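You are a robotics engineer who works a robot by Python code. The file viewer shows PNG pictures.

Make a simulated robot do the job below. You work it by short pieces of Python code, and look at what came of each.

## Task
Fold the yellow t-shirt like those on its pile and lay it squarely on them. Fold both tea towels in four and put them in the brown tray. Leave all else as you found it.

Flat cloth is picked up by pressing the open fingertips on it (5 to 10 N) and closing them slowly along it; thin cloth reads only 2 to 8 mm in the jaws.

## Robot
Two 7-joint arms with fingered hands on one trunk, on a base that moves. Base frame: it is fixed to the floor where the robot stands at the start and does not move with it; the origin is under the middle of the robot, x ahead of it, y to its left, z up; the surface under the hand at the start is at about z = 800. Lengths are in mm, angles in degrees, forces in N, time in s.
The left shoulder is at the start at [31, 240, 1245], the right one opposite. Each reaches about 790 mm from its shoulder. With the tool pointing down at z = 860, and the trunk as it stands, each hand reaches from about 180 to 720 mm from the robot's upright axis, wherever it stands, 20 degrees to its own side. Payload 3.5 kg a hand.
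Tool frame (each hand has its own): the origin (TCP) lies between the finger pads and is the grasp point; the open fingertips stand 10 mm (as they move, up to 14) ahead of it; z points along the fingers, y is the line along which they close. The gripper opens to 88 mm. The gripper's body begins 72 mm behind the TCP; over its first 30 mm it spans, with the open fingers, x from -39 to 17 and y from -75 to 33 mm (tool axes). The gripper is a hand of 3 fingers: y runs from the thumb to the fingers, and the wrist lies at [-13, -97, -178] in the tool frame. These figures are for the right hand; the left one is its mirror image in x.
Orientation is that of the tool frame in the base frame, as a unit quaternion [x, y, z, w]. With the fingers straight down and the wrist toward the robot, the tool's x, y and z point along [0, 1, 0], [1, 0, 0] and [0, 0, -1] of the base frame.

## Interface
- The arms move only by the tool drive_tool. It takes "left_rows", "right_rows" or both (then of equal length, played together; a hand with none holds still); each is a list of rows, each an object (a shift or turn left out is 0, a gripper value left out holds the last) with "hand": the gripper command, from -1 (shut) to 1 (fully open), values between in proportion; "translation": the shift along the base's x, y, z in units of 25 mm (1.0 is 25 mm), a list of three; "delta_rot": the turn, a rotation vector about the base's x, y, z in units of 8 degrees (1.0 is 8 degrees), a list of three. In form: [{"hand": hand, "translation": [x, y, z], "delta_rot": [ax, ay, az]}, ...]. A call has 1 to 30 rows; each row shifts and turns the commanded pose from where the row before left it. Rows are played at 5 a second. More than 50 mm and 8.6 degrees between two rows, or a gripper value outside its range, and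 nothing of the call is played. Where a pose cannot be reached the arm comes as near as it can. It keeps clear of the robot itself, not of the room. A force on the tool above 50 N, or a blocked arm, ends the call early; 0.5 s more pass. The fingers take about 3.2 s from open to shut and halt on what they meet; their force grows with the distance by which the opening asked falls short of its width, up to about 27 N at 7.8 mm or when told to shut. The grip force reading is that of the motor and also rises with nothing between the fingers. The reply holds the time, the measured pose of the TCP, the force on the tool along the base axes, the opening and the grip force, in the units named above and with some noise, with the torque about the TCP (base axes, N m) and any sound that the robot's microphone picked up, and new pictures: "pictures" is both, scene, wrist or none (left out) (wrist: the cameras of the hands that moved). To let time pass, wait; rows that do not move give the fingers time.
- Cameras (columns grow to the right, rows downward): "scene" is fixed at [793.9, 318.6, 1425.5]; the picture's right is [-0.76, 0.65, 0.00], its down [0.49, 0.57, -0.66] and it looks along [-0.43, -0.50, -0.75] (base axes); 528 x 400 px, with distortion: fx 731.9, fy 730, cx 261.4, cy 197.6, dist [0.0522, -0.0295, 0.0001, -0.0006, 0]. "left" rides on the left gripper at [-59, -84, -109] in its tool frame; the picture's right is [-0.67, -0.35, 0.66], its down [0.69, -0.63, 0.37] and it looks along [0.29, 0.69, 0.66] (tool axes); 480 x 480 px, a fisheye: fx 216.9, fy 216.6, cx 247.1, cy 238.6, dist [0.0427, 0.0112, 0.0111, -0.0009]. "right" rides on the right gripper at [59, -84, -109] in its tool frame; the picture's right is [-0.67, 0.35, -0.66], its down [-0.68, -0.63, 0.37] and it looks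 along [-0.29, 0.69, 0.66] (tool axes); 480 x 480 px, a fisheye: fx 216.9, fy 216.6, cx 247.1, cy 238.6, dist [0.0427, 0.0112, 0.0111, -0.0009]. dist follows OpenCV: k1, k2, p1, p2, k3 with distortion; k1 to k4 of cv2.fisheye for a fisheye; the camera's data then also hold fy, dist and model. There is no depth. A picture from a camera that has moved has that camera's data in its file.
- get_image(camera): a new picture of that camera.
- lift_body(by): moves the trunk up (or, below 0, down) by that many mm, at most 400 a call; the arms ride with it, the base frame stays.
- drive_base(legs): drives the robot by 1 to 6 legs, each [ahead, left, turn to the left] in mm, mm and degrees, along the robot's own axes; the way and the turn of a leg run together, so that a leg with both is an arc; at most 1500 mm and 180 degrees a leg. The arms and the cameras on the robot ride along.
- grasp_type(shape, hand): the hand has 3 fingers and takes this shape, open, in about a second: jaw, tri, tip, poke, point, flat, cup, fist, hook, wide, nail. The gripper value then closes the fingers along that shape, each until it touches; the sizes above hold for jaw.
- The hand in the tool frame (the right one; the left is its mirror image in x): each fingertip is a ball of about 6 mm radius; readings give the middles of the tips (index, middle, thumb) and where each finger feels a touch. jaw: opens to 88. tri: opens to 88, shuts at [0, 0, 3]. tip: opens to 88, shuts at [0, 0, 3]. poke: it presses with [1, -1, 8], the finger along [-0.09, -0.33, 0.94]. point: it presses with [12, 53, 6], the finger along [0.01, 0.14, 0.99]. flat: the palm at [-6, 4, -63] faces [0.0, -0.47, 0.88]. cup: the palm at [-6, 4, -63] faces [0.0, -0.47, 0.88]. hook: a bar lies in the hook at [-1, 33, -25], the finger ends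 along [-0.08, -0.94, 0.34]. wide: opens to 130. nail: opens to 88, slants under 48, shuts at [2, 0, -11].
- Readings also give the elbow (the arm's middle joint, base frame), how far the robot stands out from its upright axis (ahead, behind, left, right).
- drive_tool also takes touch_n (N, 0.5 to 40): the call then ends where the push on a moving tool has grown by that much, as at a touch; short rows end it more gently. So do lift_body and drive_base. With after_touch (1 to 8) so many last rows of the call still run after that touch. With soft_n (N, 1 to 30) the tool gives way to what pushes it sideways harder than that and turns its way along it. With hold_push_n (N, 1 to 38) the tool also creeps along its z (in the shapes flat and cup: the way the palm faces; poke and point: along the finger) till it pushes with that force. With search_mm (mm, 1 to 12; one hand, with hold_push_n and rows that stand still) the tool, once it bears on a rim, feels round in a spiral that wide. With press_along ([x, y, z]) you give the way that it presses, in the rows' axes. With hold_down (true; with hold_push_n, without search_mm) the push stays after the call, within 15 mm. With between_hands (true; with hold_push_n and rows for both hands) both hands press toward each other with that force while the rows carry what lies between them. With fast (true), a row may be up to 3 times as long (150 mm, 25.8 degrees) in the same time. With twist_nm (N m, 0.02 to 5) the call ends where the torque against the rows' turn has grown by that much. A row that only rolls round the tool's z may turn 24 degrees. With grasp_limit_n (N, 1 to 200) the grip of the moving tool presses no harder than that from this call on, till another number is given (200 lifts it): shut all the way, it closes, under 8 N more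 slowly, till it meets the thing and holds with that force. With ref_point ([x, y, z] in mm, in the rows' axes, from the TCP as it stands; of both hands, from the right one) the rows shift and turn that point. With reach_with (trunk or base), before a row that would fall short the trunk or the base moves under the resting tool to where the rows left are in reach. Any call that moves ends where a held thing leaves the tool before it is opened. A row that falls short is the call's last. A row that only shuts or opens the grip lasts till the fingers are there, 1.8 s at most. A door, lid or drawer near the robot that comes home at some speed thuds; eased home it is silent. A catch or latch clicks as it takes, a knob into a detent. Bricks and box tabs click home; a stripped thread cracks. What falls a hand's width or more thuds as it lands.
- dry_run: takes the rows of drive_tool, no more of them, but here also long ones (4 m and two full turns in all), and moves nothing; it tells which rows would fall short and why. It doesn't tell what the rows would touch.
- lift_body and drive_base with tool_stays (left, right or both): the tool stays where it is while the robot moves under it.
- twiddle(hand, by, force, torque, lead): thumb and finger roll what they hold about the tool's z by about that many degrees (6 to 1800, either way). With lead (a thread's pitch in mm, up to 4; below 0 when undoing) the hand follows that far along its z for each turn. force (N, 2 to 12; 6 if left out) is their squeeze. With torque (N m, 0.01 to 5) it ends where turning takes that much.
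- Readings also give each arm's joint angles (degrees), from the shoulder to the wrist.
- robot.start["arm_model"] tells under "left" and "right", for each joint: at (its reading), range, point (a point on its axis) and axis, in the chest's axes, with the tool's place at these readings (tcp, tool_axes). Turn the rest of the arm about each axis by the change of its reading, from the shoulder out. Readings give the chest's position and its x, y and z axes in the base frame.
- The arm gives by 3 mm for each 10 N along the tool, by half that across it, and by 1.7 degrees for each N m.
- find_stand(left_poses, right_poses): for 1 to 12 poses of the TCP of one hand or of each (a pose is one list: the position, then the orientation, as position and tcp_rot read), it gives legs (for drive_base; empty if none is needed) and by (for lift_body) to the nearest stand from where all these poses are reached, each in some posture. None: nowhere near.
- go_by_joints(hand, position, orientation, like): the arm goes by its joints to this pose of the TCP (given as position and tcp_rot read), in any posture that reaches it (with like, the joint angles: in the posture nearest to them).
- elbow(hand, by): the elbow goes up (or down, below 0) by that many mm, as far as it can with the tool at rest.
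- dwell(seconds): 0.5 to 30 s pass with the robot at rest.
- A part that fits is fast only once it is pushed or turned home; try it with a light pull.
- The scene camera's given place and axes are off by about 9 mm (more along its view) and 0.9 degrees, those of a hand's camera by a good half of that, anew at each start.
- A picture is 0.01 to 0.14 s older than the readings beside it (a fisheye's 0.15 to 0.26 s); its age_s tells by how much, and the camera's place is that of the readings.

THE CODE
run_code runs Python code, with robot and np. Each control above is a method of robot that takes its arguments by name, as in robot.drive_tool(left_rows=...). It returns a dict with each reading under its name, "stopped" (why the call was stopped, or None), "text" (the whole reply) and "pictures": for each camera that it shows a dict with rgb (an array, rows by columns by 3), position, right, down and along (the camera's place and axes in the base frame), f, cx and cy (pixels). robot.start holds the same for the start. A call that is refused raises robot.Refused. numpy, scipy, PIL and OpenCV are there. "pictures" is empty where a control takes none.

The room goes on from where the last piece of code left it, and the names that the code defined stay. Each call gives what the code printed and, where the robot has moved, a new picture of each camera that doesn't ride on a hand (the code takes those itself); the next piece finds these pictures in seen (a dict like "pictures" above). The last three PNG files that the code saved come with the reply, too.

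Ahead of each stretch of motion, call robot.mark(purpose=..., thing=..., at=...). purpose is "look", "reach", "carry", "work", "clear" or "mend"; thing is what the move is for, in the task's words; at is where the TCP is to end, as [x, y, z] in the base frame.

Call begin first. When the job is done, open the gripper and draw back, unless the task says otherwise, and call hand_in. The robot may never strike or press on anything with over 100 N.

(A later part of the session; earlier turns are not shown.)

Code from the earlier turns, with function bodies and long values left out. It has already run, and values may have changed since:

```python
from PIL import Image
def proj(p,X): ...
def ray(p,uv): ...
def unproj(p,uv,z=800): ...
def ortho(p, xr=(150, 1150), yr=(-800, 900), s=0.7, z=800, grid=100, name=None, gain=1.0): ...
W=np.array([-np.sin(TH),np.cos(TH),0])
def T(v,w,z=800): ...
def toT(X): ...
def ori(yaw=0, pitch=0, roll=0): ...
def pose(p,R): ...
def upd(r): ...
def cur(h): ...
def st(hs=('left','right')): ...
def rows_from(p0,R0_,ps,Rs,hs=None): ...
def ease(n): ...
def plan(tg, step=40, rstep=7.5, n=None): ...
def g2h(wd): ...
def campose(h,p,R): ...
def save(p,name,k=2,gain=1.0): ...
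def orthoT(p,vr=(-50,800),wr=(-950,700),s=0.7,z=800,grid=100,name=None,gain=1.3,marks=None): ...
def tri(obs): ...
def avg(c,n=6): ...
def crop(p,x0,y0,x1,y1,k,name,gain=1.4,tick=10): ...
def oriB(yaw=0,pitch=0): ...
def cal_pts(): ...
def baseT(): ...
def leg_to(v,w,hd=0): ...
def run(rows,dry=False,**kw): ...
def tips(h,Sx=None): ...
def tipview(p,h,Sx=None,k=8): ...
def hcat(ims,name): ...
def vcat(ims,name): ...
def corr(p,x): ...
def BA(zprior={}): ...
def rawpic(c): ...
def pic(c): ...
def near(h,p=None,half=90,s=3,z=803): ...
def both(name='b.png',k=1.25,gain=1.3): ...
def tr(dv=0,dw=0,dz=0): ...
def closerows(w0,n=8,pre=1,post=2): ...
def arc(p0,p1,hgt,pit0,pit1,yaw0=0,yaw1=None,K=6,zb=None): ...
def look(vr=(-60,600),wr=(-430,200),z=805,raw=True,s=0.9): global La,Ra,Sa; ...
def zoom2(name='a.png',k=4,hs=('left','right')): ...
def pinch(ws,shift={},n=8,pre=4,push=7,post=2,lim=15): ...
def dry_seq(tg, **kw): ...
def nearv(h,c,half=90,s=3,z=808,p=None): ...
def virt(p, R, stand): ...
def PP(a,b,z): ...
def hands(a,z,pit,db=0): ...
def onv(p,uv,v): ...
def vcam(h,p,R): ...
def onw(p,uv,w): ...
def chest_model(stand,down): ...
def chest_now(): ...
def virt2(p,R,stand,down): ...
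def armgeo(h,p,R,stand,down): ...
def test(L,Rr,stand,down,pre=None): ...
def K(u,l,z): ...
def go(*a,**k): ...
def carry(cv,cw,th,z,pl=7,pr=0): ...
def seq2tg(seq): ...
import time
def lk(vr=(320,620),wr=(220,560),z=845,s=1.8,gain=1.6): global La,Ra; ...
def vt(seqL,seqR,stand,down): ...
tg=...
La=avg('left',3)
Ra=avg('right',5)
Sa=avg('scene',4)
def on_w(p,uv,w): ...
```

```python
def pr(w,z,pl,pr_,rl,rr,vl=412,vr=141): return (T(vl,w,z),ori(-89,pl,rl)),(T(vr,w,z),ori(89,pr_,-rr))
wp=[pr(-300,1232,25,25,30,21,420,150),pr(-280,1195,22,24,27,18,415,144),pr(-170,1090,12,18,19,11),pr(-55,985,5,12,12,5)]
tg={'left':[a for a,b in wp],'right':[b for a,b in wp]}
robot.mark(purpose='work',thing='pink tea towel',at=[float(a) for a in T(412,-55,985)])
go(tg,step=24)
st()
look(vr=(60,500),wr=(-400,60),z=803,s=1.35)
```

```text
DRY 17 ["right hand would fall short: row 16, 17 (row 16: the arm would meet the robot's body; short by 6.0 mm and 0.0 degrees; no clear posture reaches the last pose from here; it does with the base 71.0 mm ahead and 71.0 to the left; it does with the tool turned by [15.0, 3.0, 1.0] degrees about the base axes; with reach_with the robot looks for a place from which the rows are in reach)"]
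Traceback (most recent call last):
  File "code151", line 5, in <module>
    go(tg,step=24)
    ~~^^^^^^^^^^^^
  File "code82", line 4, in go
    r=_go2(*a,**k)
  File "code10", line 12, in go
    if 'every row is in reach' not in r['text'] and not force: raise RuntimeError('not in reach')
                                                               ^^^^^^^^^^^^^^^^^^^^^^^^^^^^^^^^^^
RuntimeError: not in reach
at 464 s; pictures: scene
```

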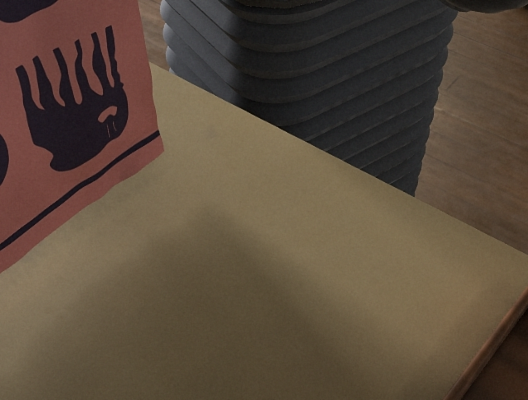

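```python
wp=[pr(-318,1232,25,25,30,21,422,152),pr(-298,1195,22,25,27,18,419,148),pr(-188,1090,12,24,19,11,417,146),pr(-73,985,5,22,12,5,417,146)]
tg={'left':[a for a,b in wp],'right':[b for a,b in wp]}
robot.mark(purpose='work',thing='pink tea towel',at=[float(a) for a in T(417,-73,985)])
go(tg,step=24)
st()
look(vr=(60,500),wr=(-400,60),z=803,s=1.35)
```

```text
DRY 17 ['every row is in reach']
left T [417.3 -73.3 984.9] base [726.3  17.3 984.9] F [-1.7, -3.0, -2.0] w 7.9 gf 15.7 J [39.9, 74.1, -30.0, 73.5, 138.8, -78.9, -57.3] elbT [ 109.  112. 1157.]
right T [145.9 -73.1 985. ] base [461.1 -40.3 985. ] F [-0.3, 1.4, 0.9] w 5.8 gf 15.5 J [82.0, -7.8, -74.2, 74.1, 89.9, -35.6, -8.0] elbT [  51. -506. 1128.]
stopped: None | clock 467.6 | base [163.7, -353.6, -5.6] | chest [160.7, -352.8, 1207.6] [-283.0, 172.0]
at 468 s; pictures: scene, a.png, c.png, b.png
```

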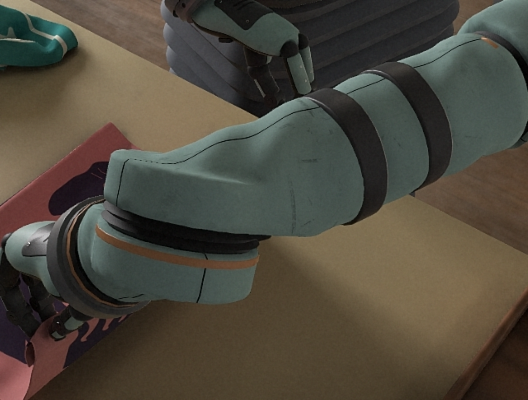

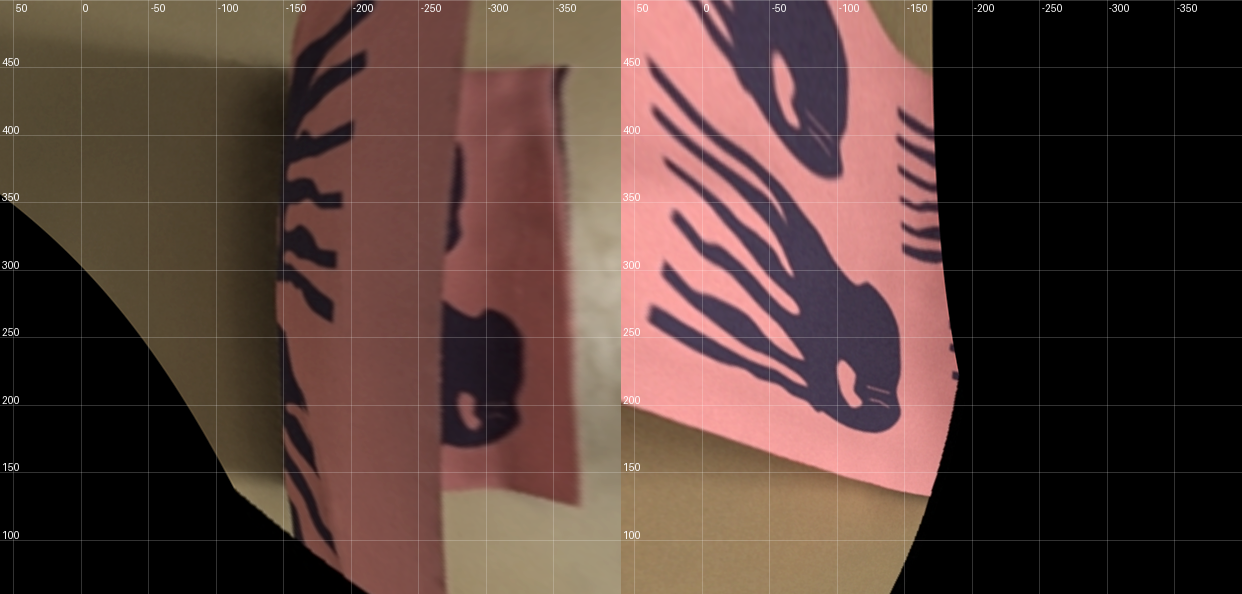

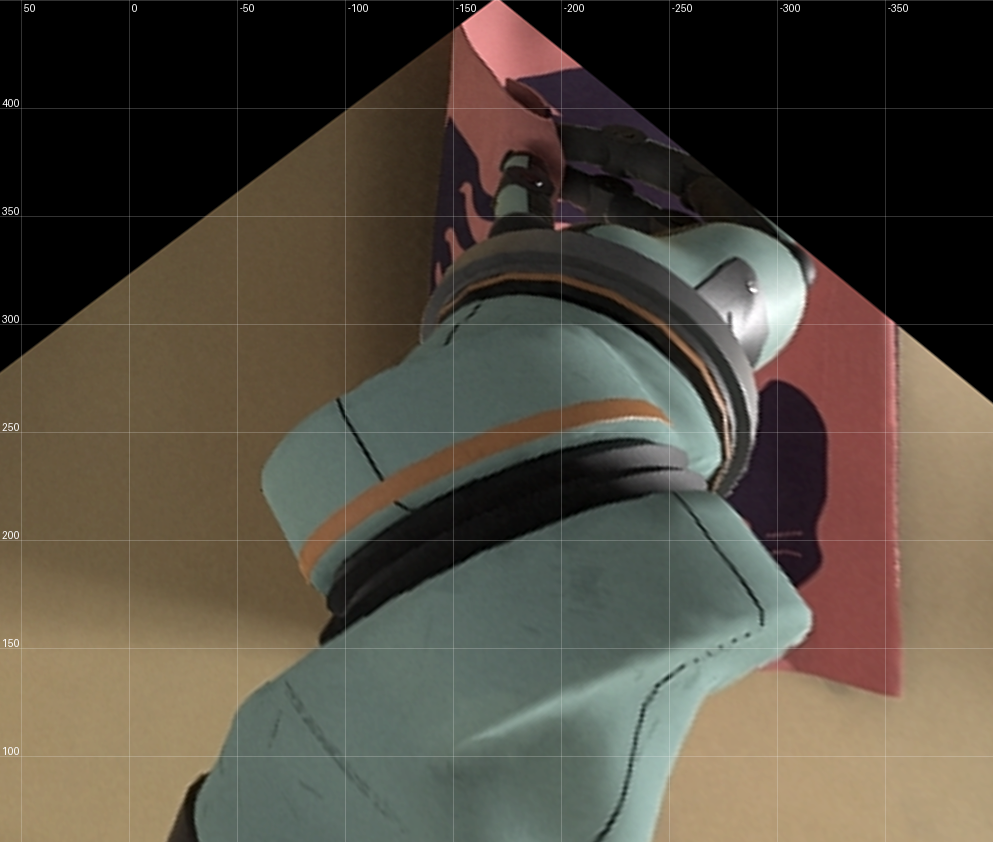

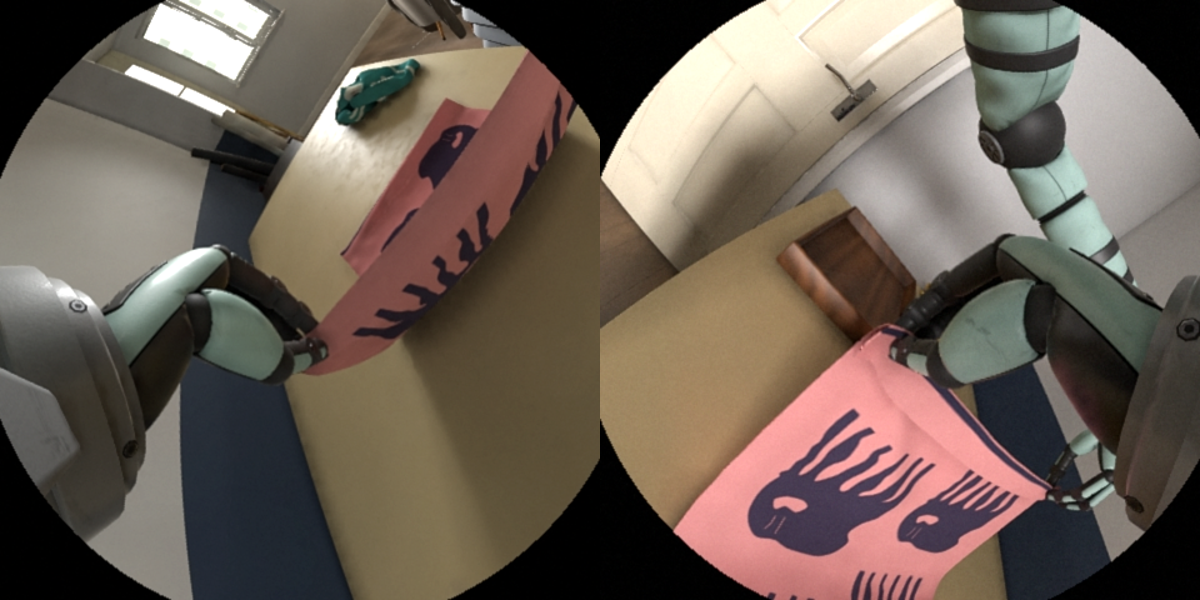

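```python
crop(La,255,65,405,235,6,'a.png',gain=2.0,tick=10)
crop(Sa,0,100,160,240,6,'b.png',gain=2.0,tick=10)
print(tri([(La,(357,79)),(Sa,(111,123))]))
```

```text
(array([ 143.60195266, -333.56745672,  825.05011354]), [0.2, 0.2])
at 468 s; pictures: a.png, b.png
```

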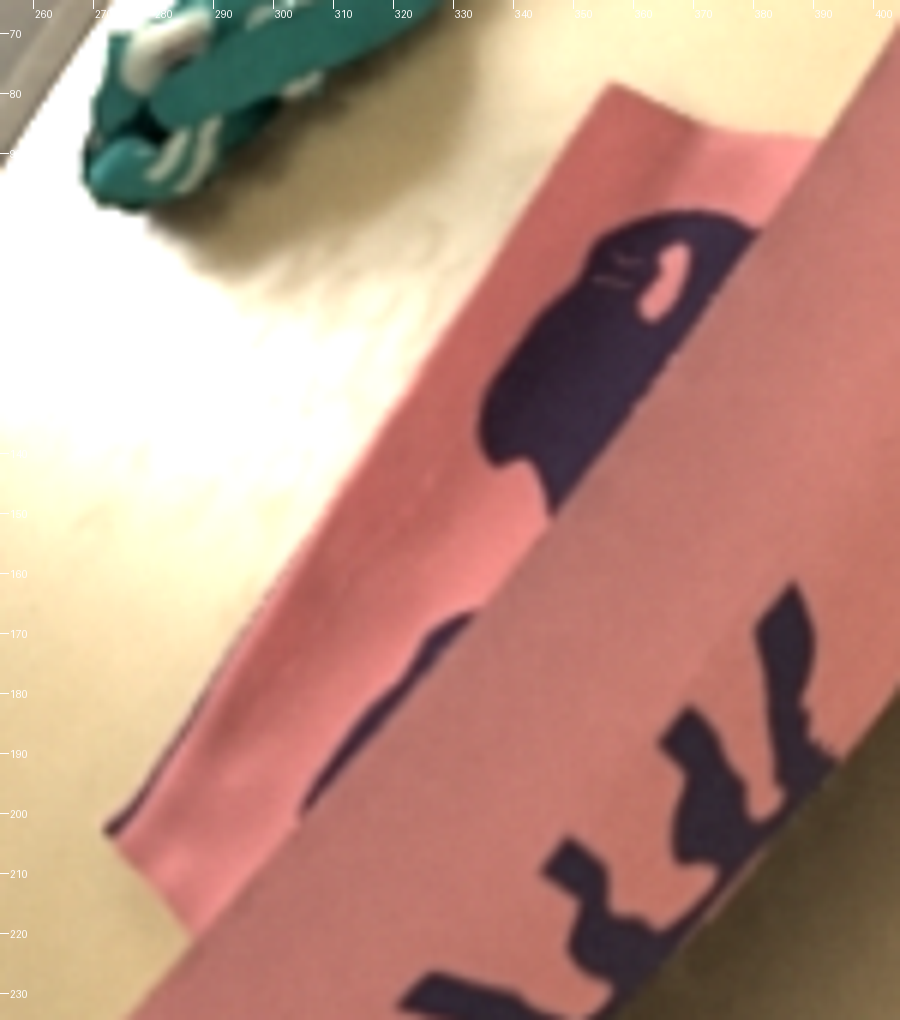

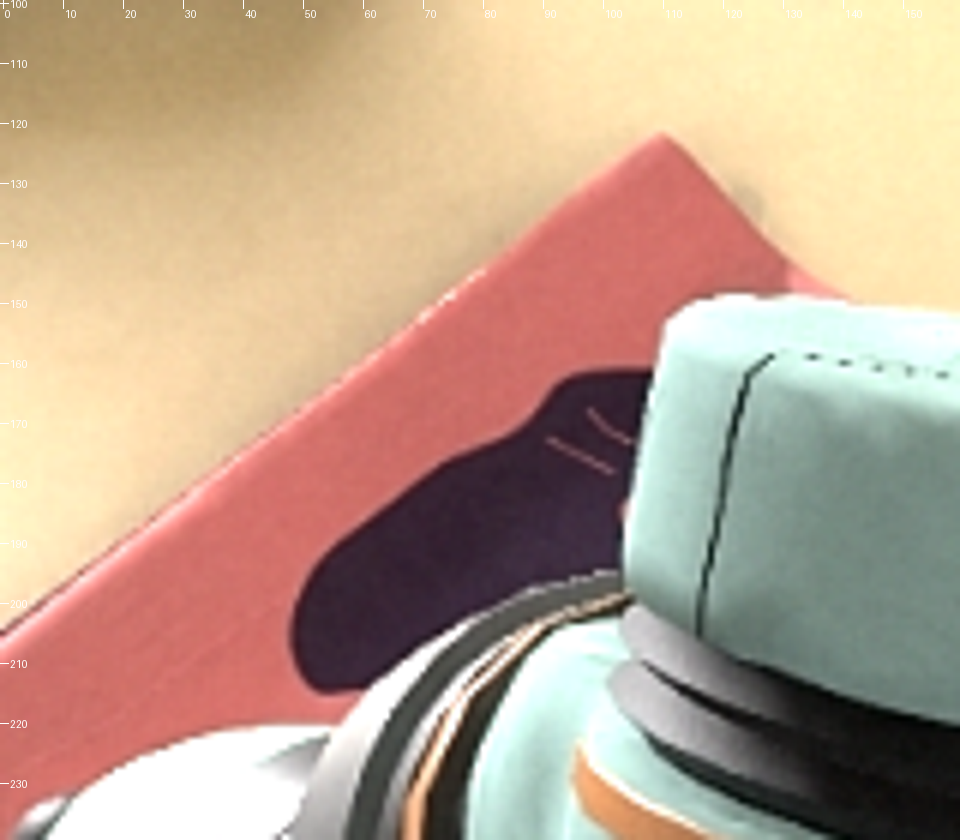

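```python
robot.mark(purpose='mend',thing='pink tea towel',at=[float(a) for a in T(417,27,985)])
b=baseT()
upd(robot.drive_base(legs=[leg_to(b[0],b[1]+100,b[2])])); print(baseT())
st()
look(vr=(60,500),wr=(-350,110),z=803,s=1.35)
```

```text
(np.float64(-210.61992673543975), np.float64(-214.45422929370733), np.float64(-17.8))
left T [417.4  30.7 984.9] base [704.3 118.9 984.9] F [-2.6, -0.6, -3.1] w 7.9 gf 15.0 J [39.9, 74.1, -30.0, 73.6, 138.7, -78.8, -57.1] elbT [ 109.  215. 1157.]
right T [146.1  30.6 984.8] base [439.2  61.  984.8] F [0.9, -0.1, 0.6] w 5.8 gf 14.2 J [82.0, -7.6, -74.2, 74.3, 89.8, -35.6, -7.9] elbT [  52. -403. 1128.]
stopped: None | clock 469.5 | base [142.9, -254.4, -5.5] | chest [138.9, -251.0, 1207.6] [-283.0, 171.0]
at 470 s; pictures: scene, a.png, c.png, b.png
```

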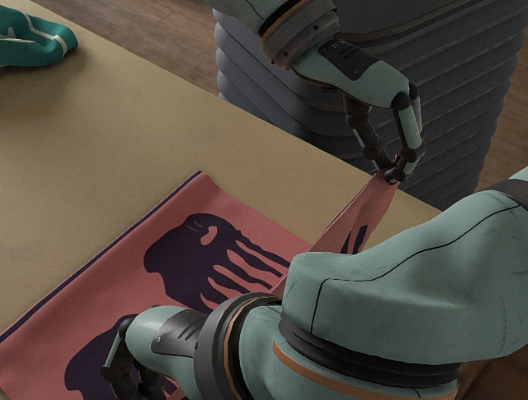

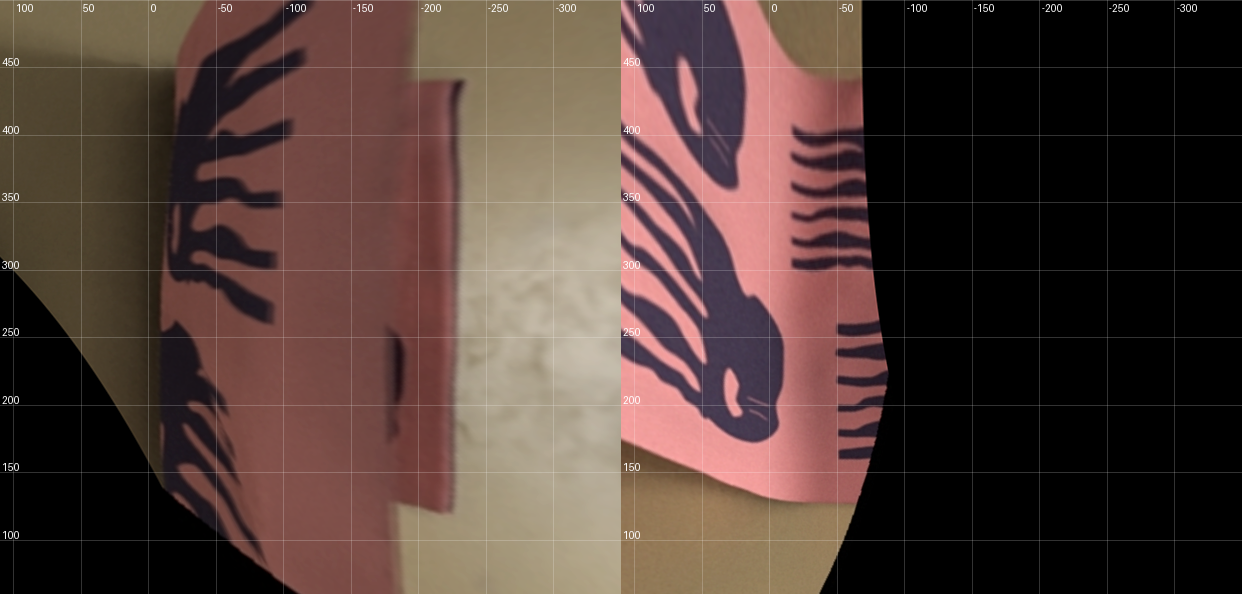

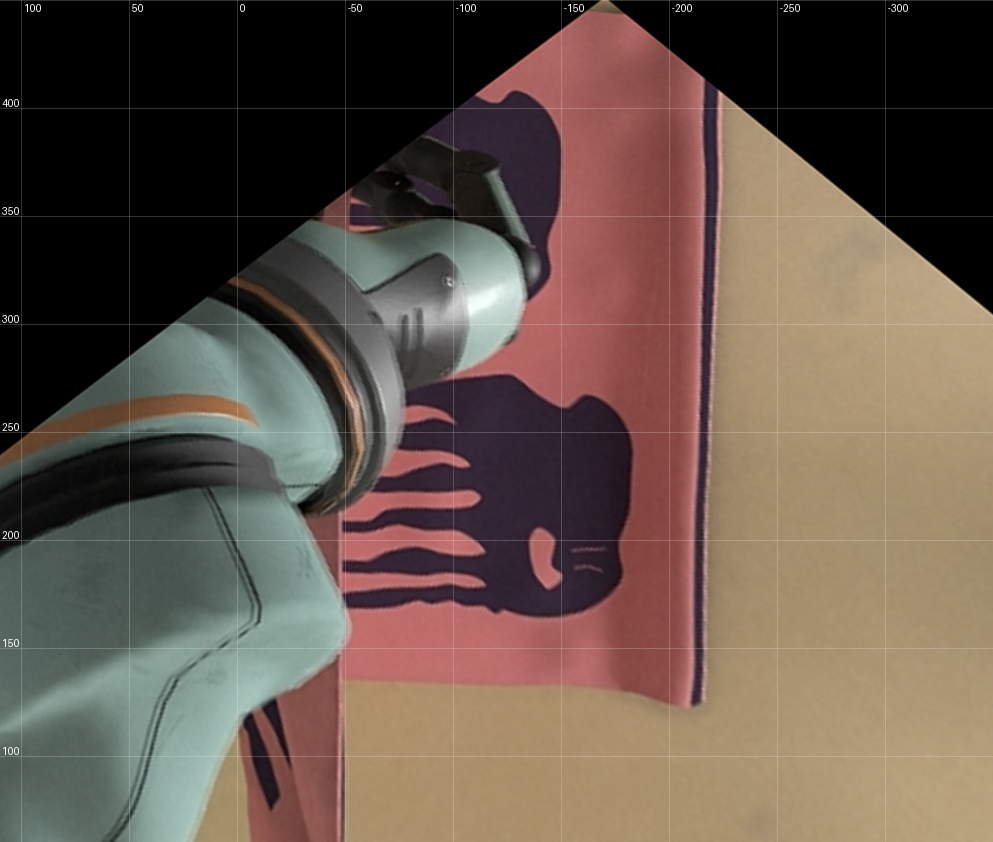

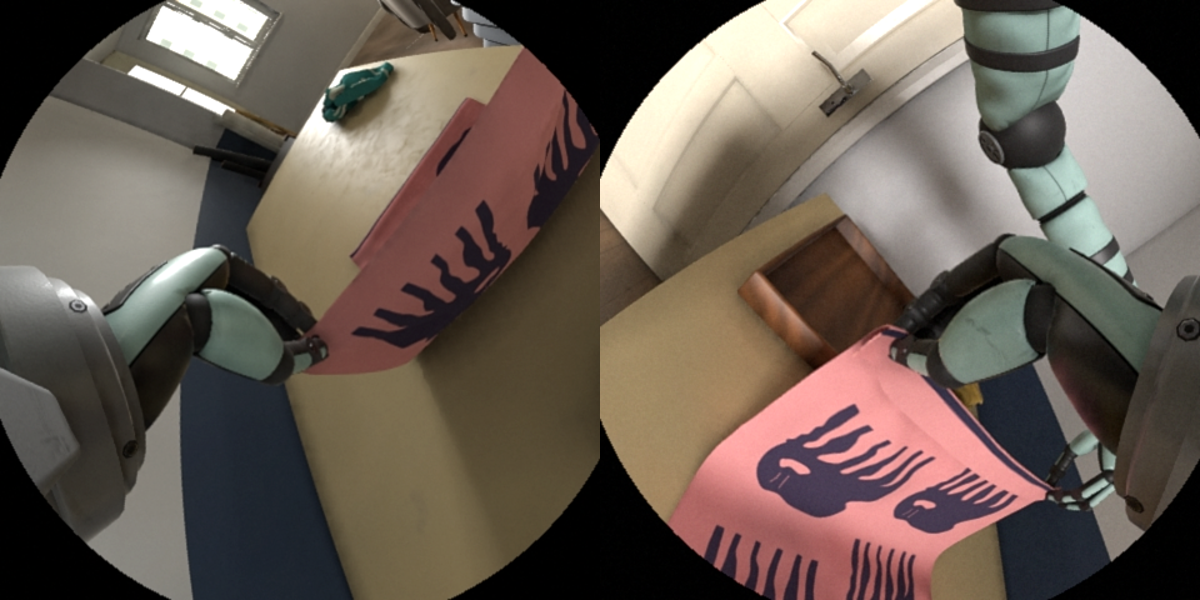

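```python
def pr2(w,z,pl,pr_,rl,rr,vl=417,vr=147,sk=3): return (T(vl,w-sk,z),ori(-89,pl,rl)),(T(vr,w+sk,z),ori(89,pr_,-rr))
wp=[pr2(-10,978,5,16,11,4,sk=0),pr2(-80,950,6,9,8,3),pr2(-135,903,6,3,5,1),pr2(-168,858,5,0,3,0)]
tg={'left':[a for a,b in wp],'right':[b for a,b in wp]}
robot.mark(purpose='work',thing='pink tea towel',at=[float(a) for a in T(417,-190,815)])
go(tg,step=20)
st()
look(vr=(80,500),wr=(-300,60),z=803,s=1.6)
```

```text
DRY 13 ['every row is in reach']
left T [ 417.5 -171.3  858.8] base [747.4 -78.4 858.8] F [-2.9, -3.0, -1.7] w 7.9 gf 15.3 J [51.8, 43.7, -43.1, 58.4, 119.1, -69.3, -49.3] elbT [ 167.   78. 1080.]
right T [ 146.6 -165.4  858.5] base [ 481.5 -130.4  858.5] F [0.5, 0.9, 0.7] w 5.8 gf 15.4 J [79.5, 13.3, -90.0, 86.2, 100.8, -44.0, -12.4] elbT [  52. -515. 1130.]
stopped: None | clock 473.9 | base [143.0, -254.7, -5.5] | chest [139.8, -254.1, 1207.8] [-283.0, 171.0]
at 474 s; pictures: scene, a.png, c.png, b.png
```

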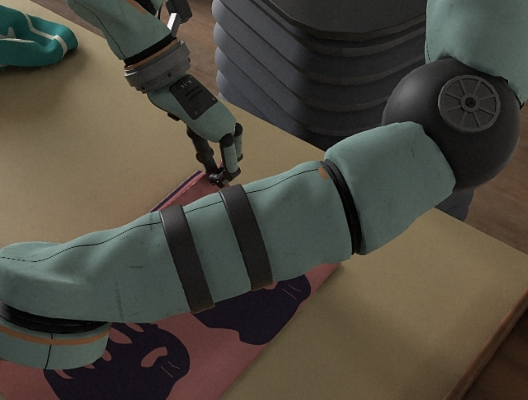

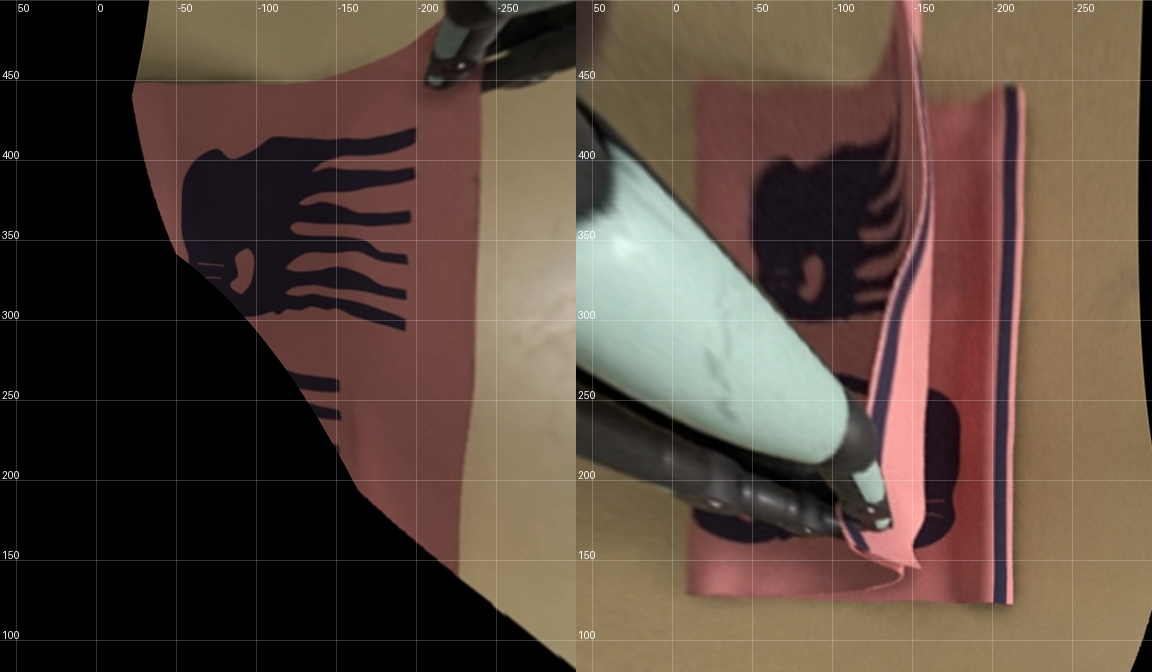

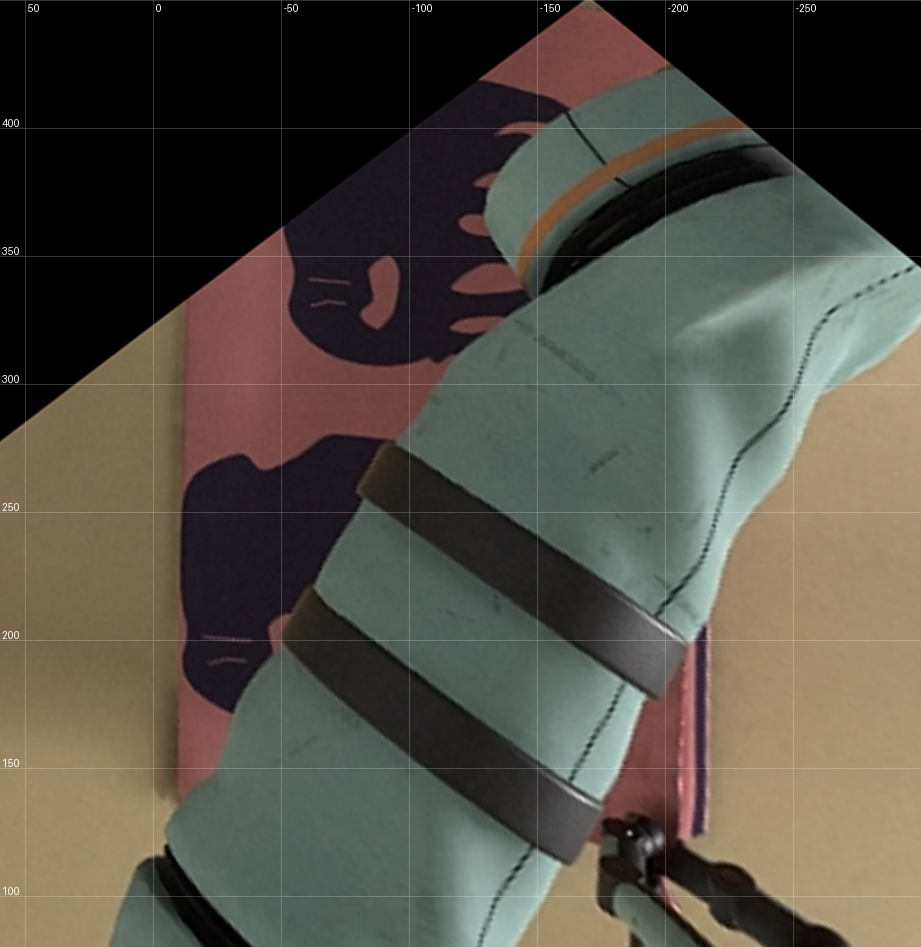

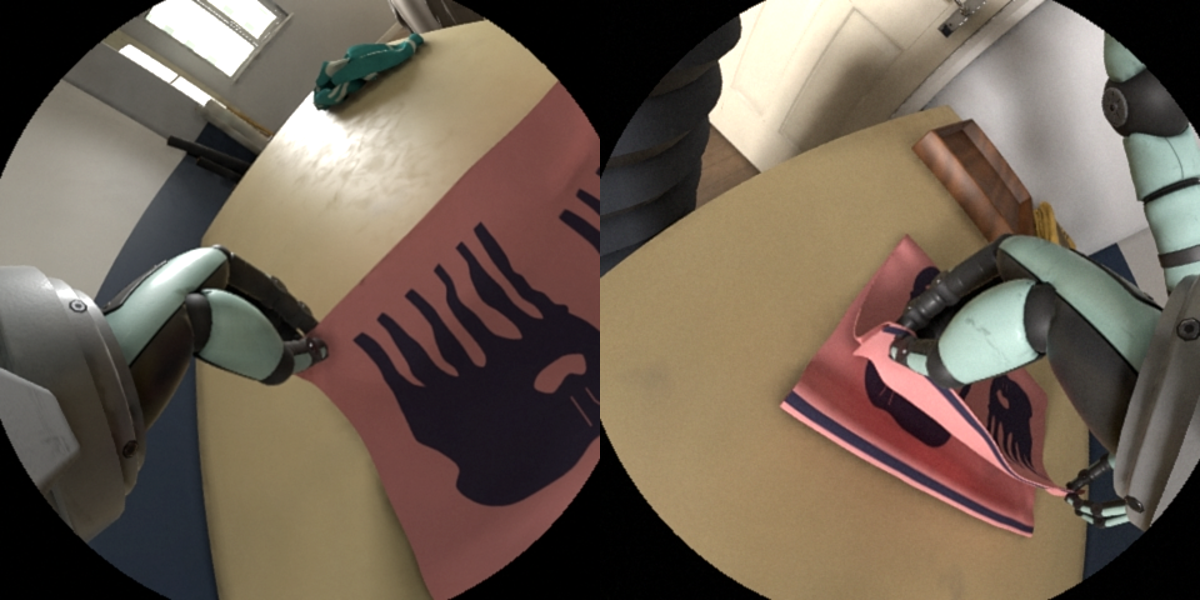

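```python
robot.mark(purpose='mend',thing='pink tea towel',at=[float(a) for a in T(420,-235,1240)])
wp=[pr(-140,980,8,10,11,5,417,147),pr(-190,1120,16,19,21,13,419,149),pr(-232,1240,25,25,31,21,421,151)]
go({'left':[a for a,b in wp],'right':[b for a,b in wp]},step=26)
upd(robot.dwell(seconds=1.5)); st()
Ra=avg('right',3);Sa=avg('scene',3)
crop(Ra,0,240,330,430,3,'a.png',gain=1.4,tick=10)
crop(Sa,0,0,260,340,3,'b.png',gain=1.9,tick=10)
```

```text
DRY 16 ['every row is in reach']
left T [ 420.6 -232.1 1239.9] base [ 763.4 -137.2 1239.9] F [-5.6, -1.3, -3.8] w 7.9 gf 15.1 J [71.2, 63.0, -33.4, 92.6, 106.5, -57.9, -18.1] elbT [ 182.  127. 1213.]
right T [ 151.5 -232.6 1240. ] base [ 500.6 -195.  1240. ] F [0.5, 0.7, -1.1] w 5.8 gf 15.1 J [96.6, 49.5, -57.4, 117.3, 114.8, -42.1, -5.2] elbT [ -10. -652. 1289.]
stopped: None | clock 479.1 | base [143.0, -254.7, -5.5] | chest [139.8, -254.9, 1207.0] [-283.0, 171.0]
at 479 s; pictures: scene, a.png, b.png
```

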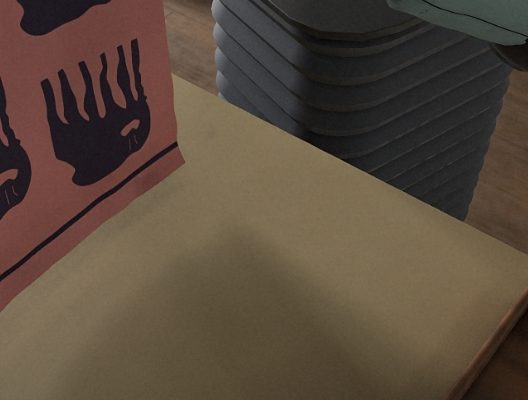

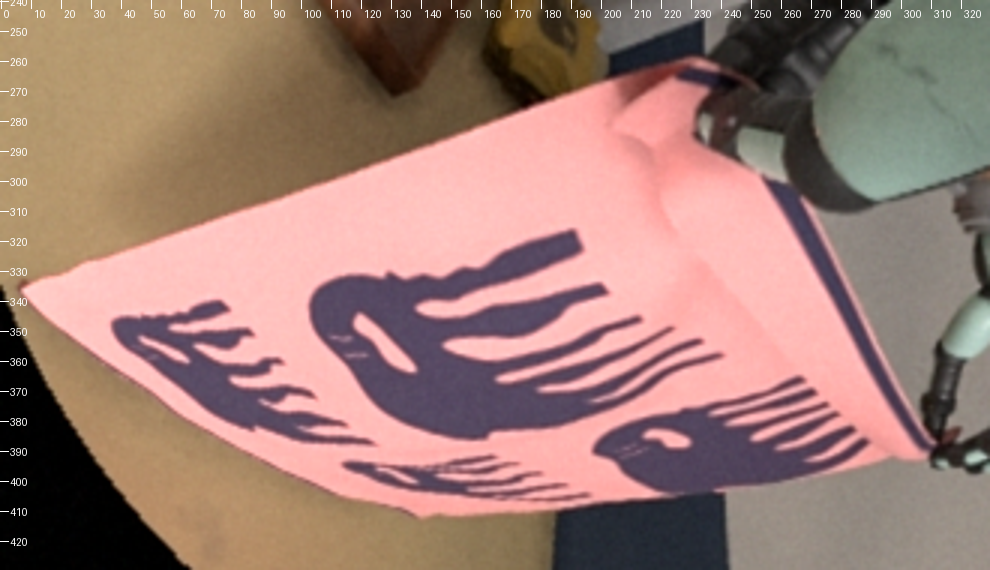

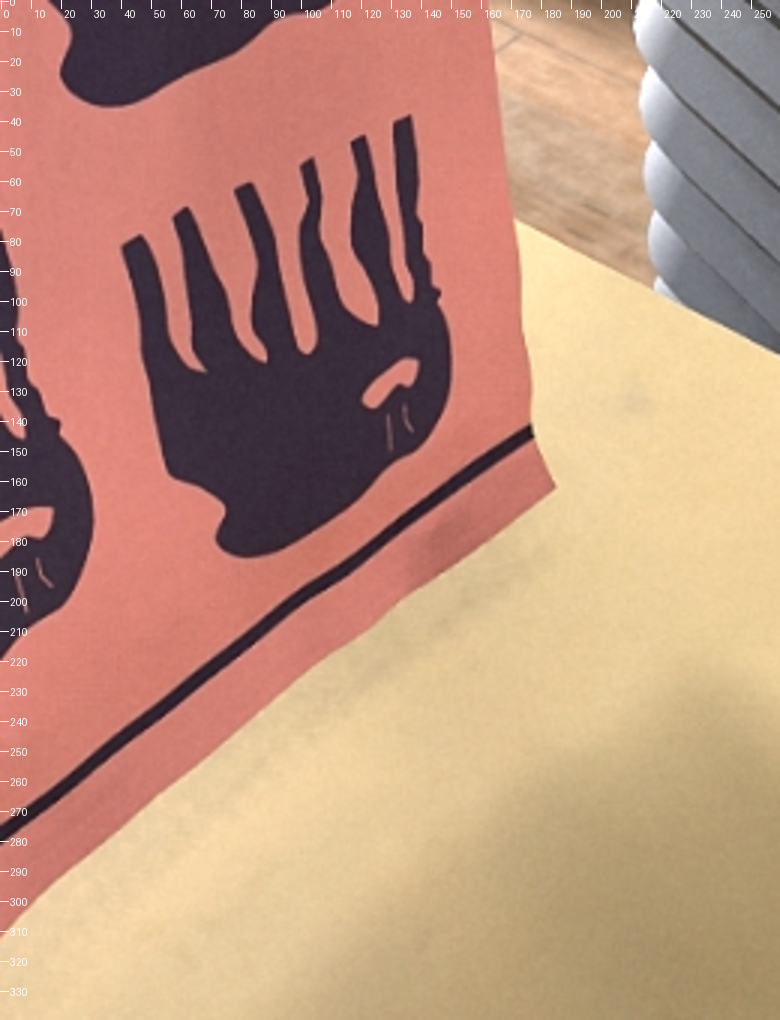

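```python
wp=[pr(-290,1214,24,25,29,20,420,150)]
go({'left':[a for a,b in wp],'right':[b for a,b in wp]},n=9)
upd(robot.dwell(seconds=1.2))
Sa=avg('scene',2); print(on_w(Sa,(0,0),0) if 0 else '', toT(cur('left')[0]),toT(cur('right')[0]))
robot.mark(purpose='work',thing='pink tea towel',at=[float(a) for a in T(417,32,985)])
ws=[-255,-212,-170,-132,-98,-68,-42,-18,2,18,28,32]; zs=[1206,1196,1183,1165,1142,1116,1089,1061,1034,1010,993,985]
def rows_pair(wp):
    return {h:rows_from(*cur(h),[x[i][0] for x in wp],[x[i][1] for x in wp]) for i,h in enumerate(('left','right'))}
wp=[]
for w_,z_ in zip(ws,zs):
    f=(1214-z_)/229; wp.append(pr(w_,z_,24-19*f,25-3*f,29-17*f,20-15*f,420-3*f,150-4*f))
rows=rows_pair(wp); r=run(rows,dry=True)
assert 'every row is in reach' in r['text']
run(rows); st()
look(vr=(60,500),wr=(-350,110),z=803,s=1.35)
```

```text
DRY 9 ['every row is in reach']
 [ 420.18582835 -290.37780503 1214.        ] [ 150.59158747 -289.93589599 1214.1       ]
DRY 12 ['every row is in reach']
left T [417.6  33.2 985.1] base [703.9 121.4 985.1] F [-3.9, -2.2, -0.3] w 7.9 gf 15.4 J [39.1, 73.5, -28.2, 72.8, 138.5, -80.5, -56.7] elbT [ 109.  215. 1154.]
right T [146.2  32.7 984.6] base [438.9  63.1 984.6] F [0.4, 0.1, 2.2] w 5.8 gf 14.6 J [93.4, -6.6, -84.6, 73.0, 100.6, -22.9, -10.7] elbT [  62. -395. 1178.]
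stopped: None | clock 486.9 | base [143.0, -254.7, -5.5] | chest [139.2, -252.6, 1207.8] [-283.0, 171.0]
at 487 s; pictures: scene, a.png, c.png, b.png
```

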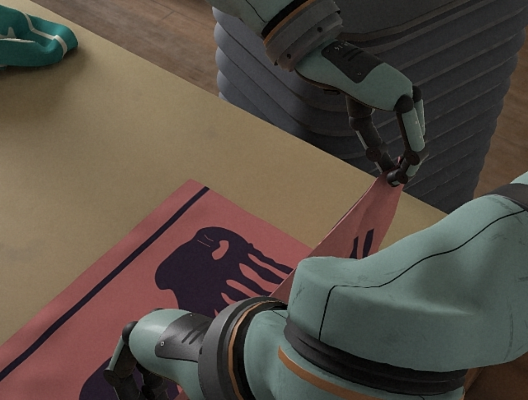

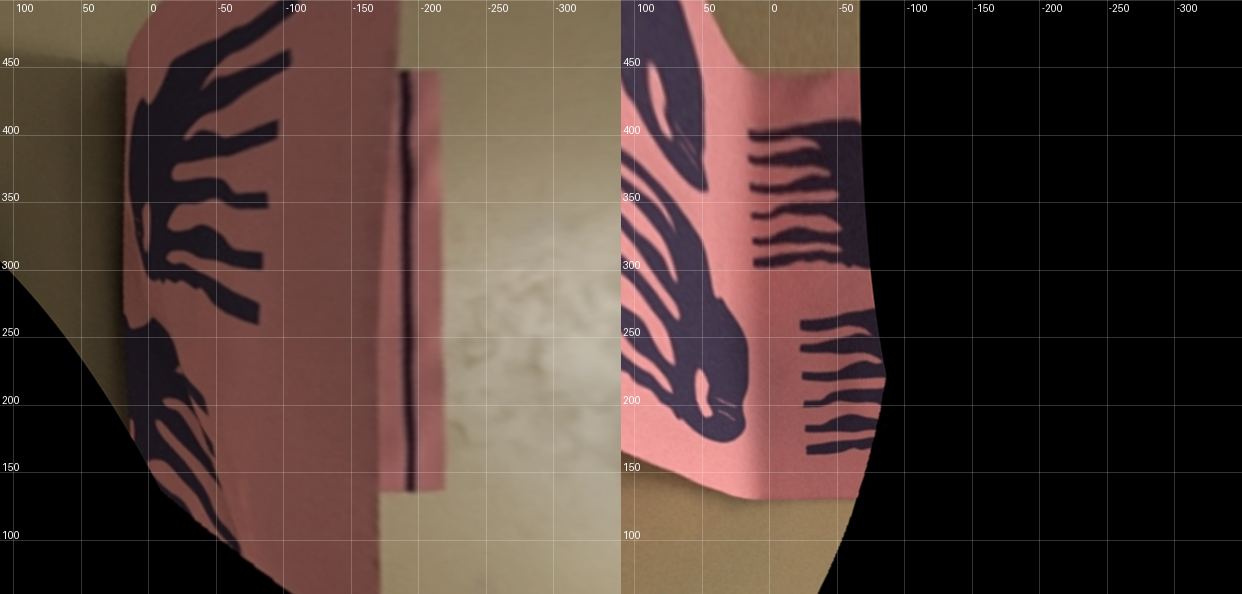

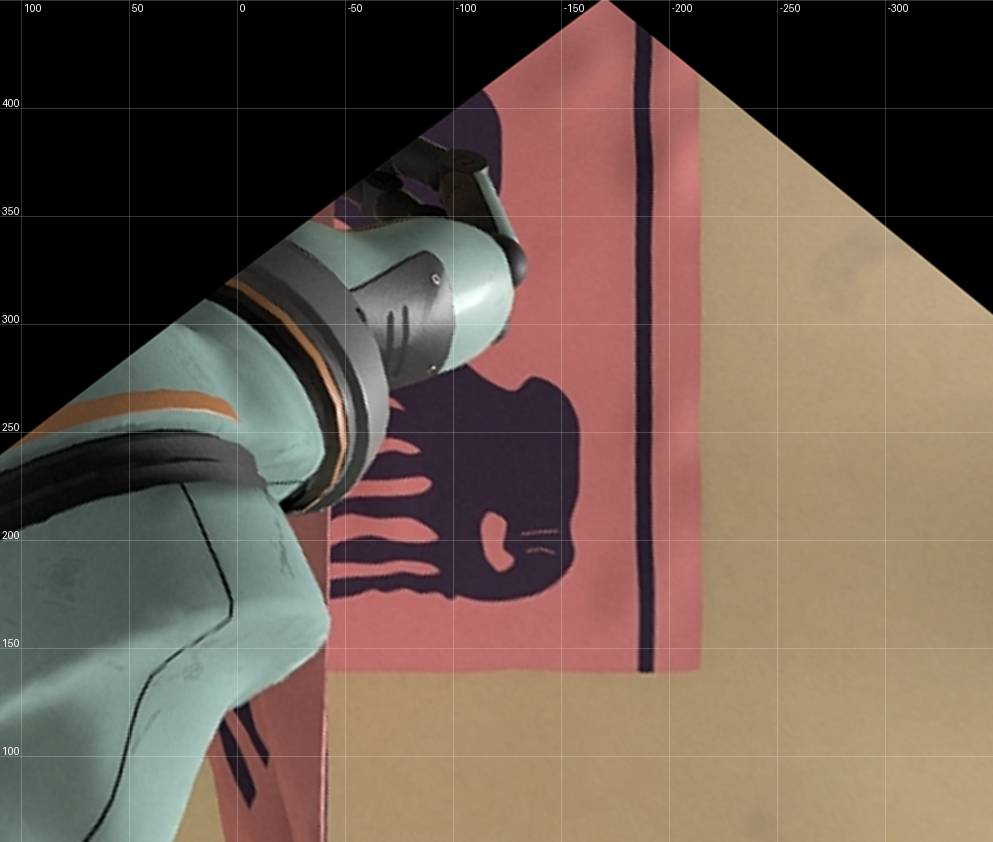

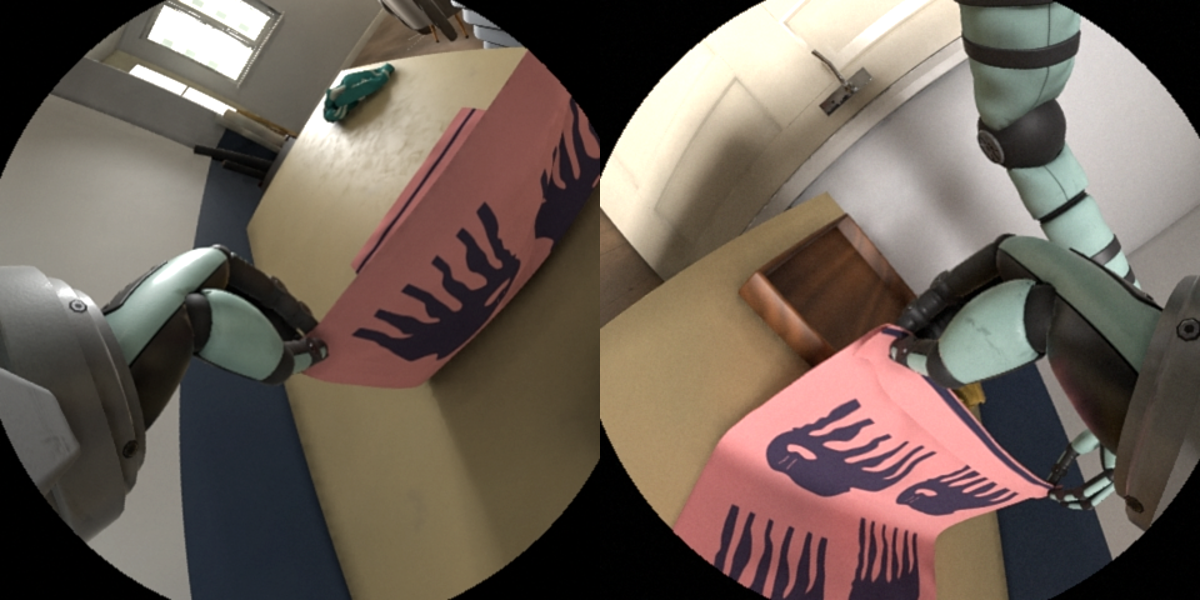

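```python
wp=[pr2(0,980,5,16,11,4,420,150,0),pr2(-62,952,6,9,8,3,421,151,0),pr2(-118,903,6,3,5,1,422,152,0),pr2(-156,853,4,0,2,0,422,152,0),pr2(-169,820,1,0,0,0,422,152,0)]
robot.mark(purpose='work',thing='pink tea towel',at=[float(a) for a in T(422,-170,812)])
go({'left':[a for a,b in wp],'right':[b for a,b in wp]},step=20)
st()
look(vr=(80,500),wr=(-300,60),z=805,s=1.6)
```

```text
DRY 14 ['every row is in reach']
left T [ 421.8 -169.3  819.7] base [751.2 -75.6 819.7] F [-2.2, -1.7, 0.2] w 7.9 gf 14.9 J [54.8, 36.7, -43.8, 43.9, 118.6, -73.4, -53.8] elbT [ 173.   40. 1073.]
right T [ 151.4 -169.3  820.7] base [ 487.  -133.2  820.7] F [-2.2, 0.0, 2.9] w 5.8 gf 14.7 J [81.1, 10.7, -98.4, 80.2, 107.3, -34.3, -22.9] elbT [  55. -500. 1131.]
stopped: None | clock 490.3 | base [143.0, -254.7, -5.5] | chest [139.7, -254.4, 1207.7] [-283.0, 171.0]
at 490 s; pictures: scene, a.png, c.png, b.png
```

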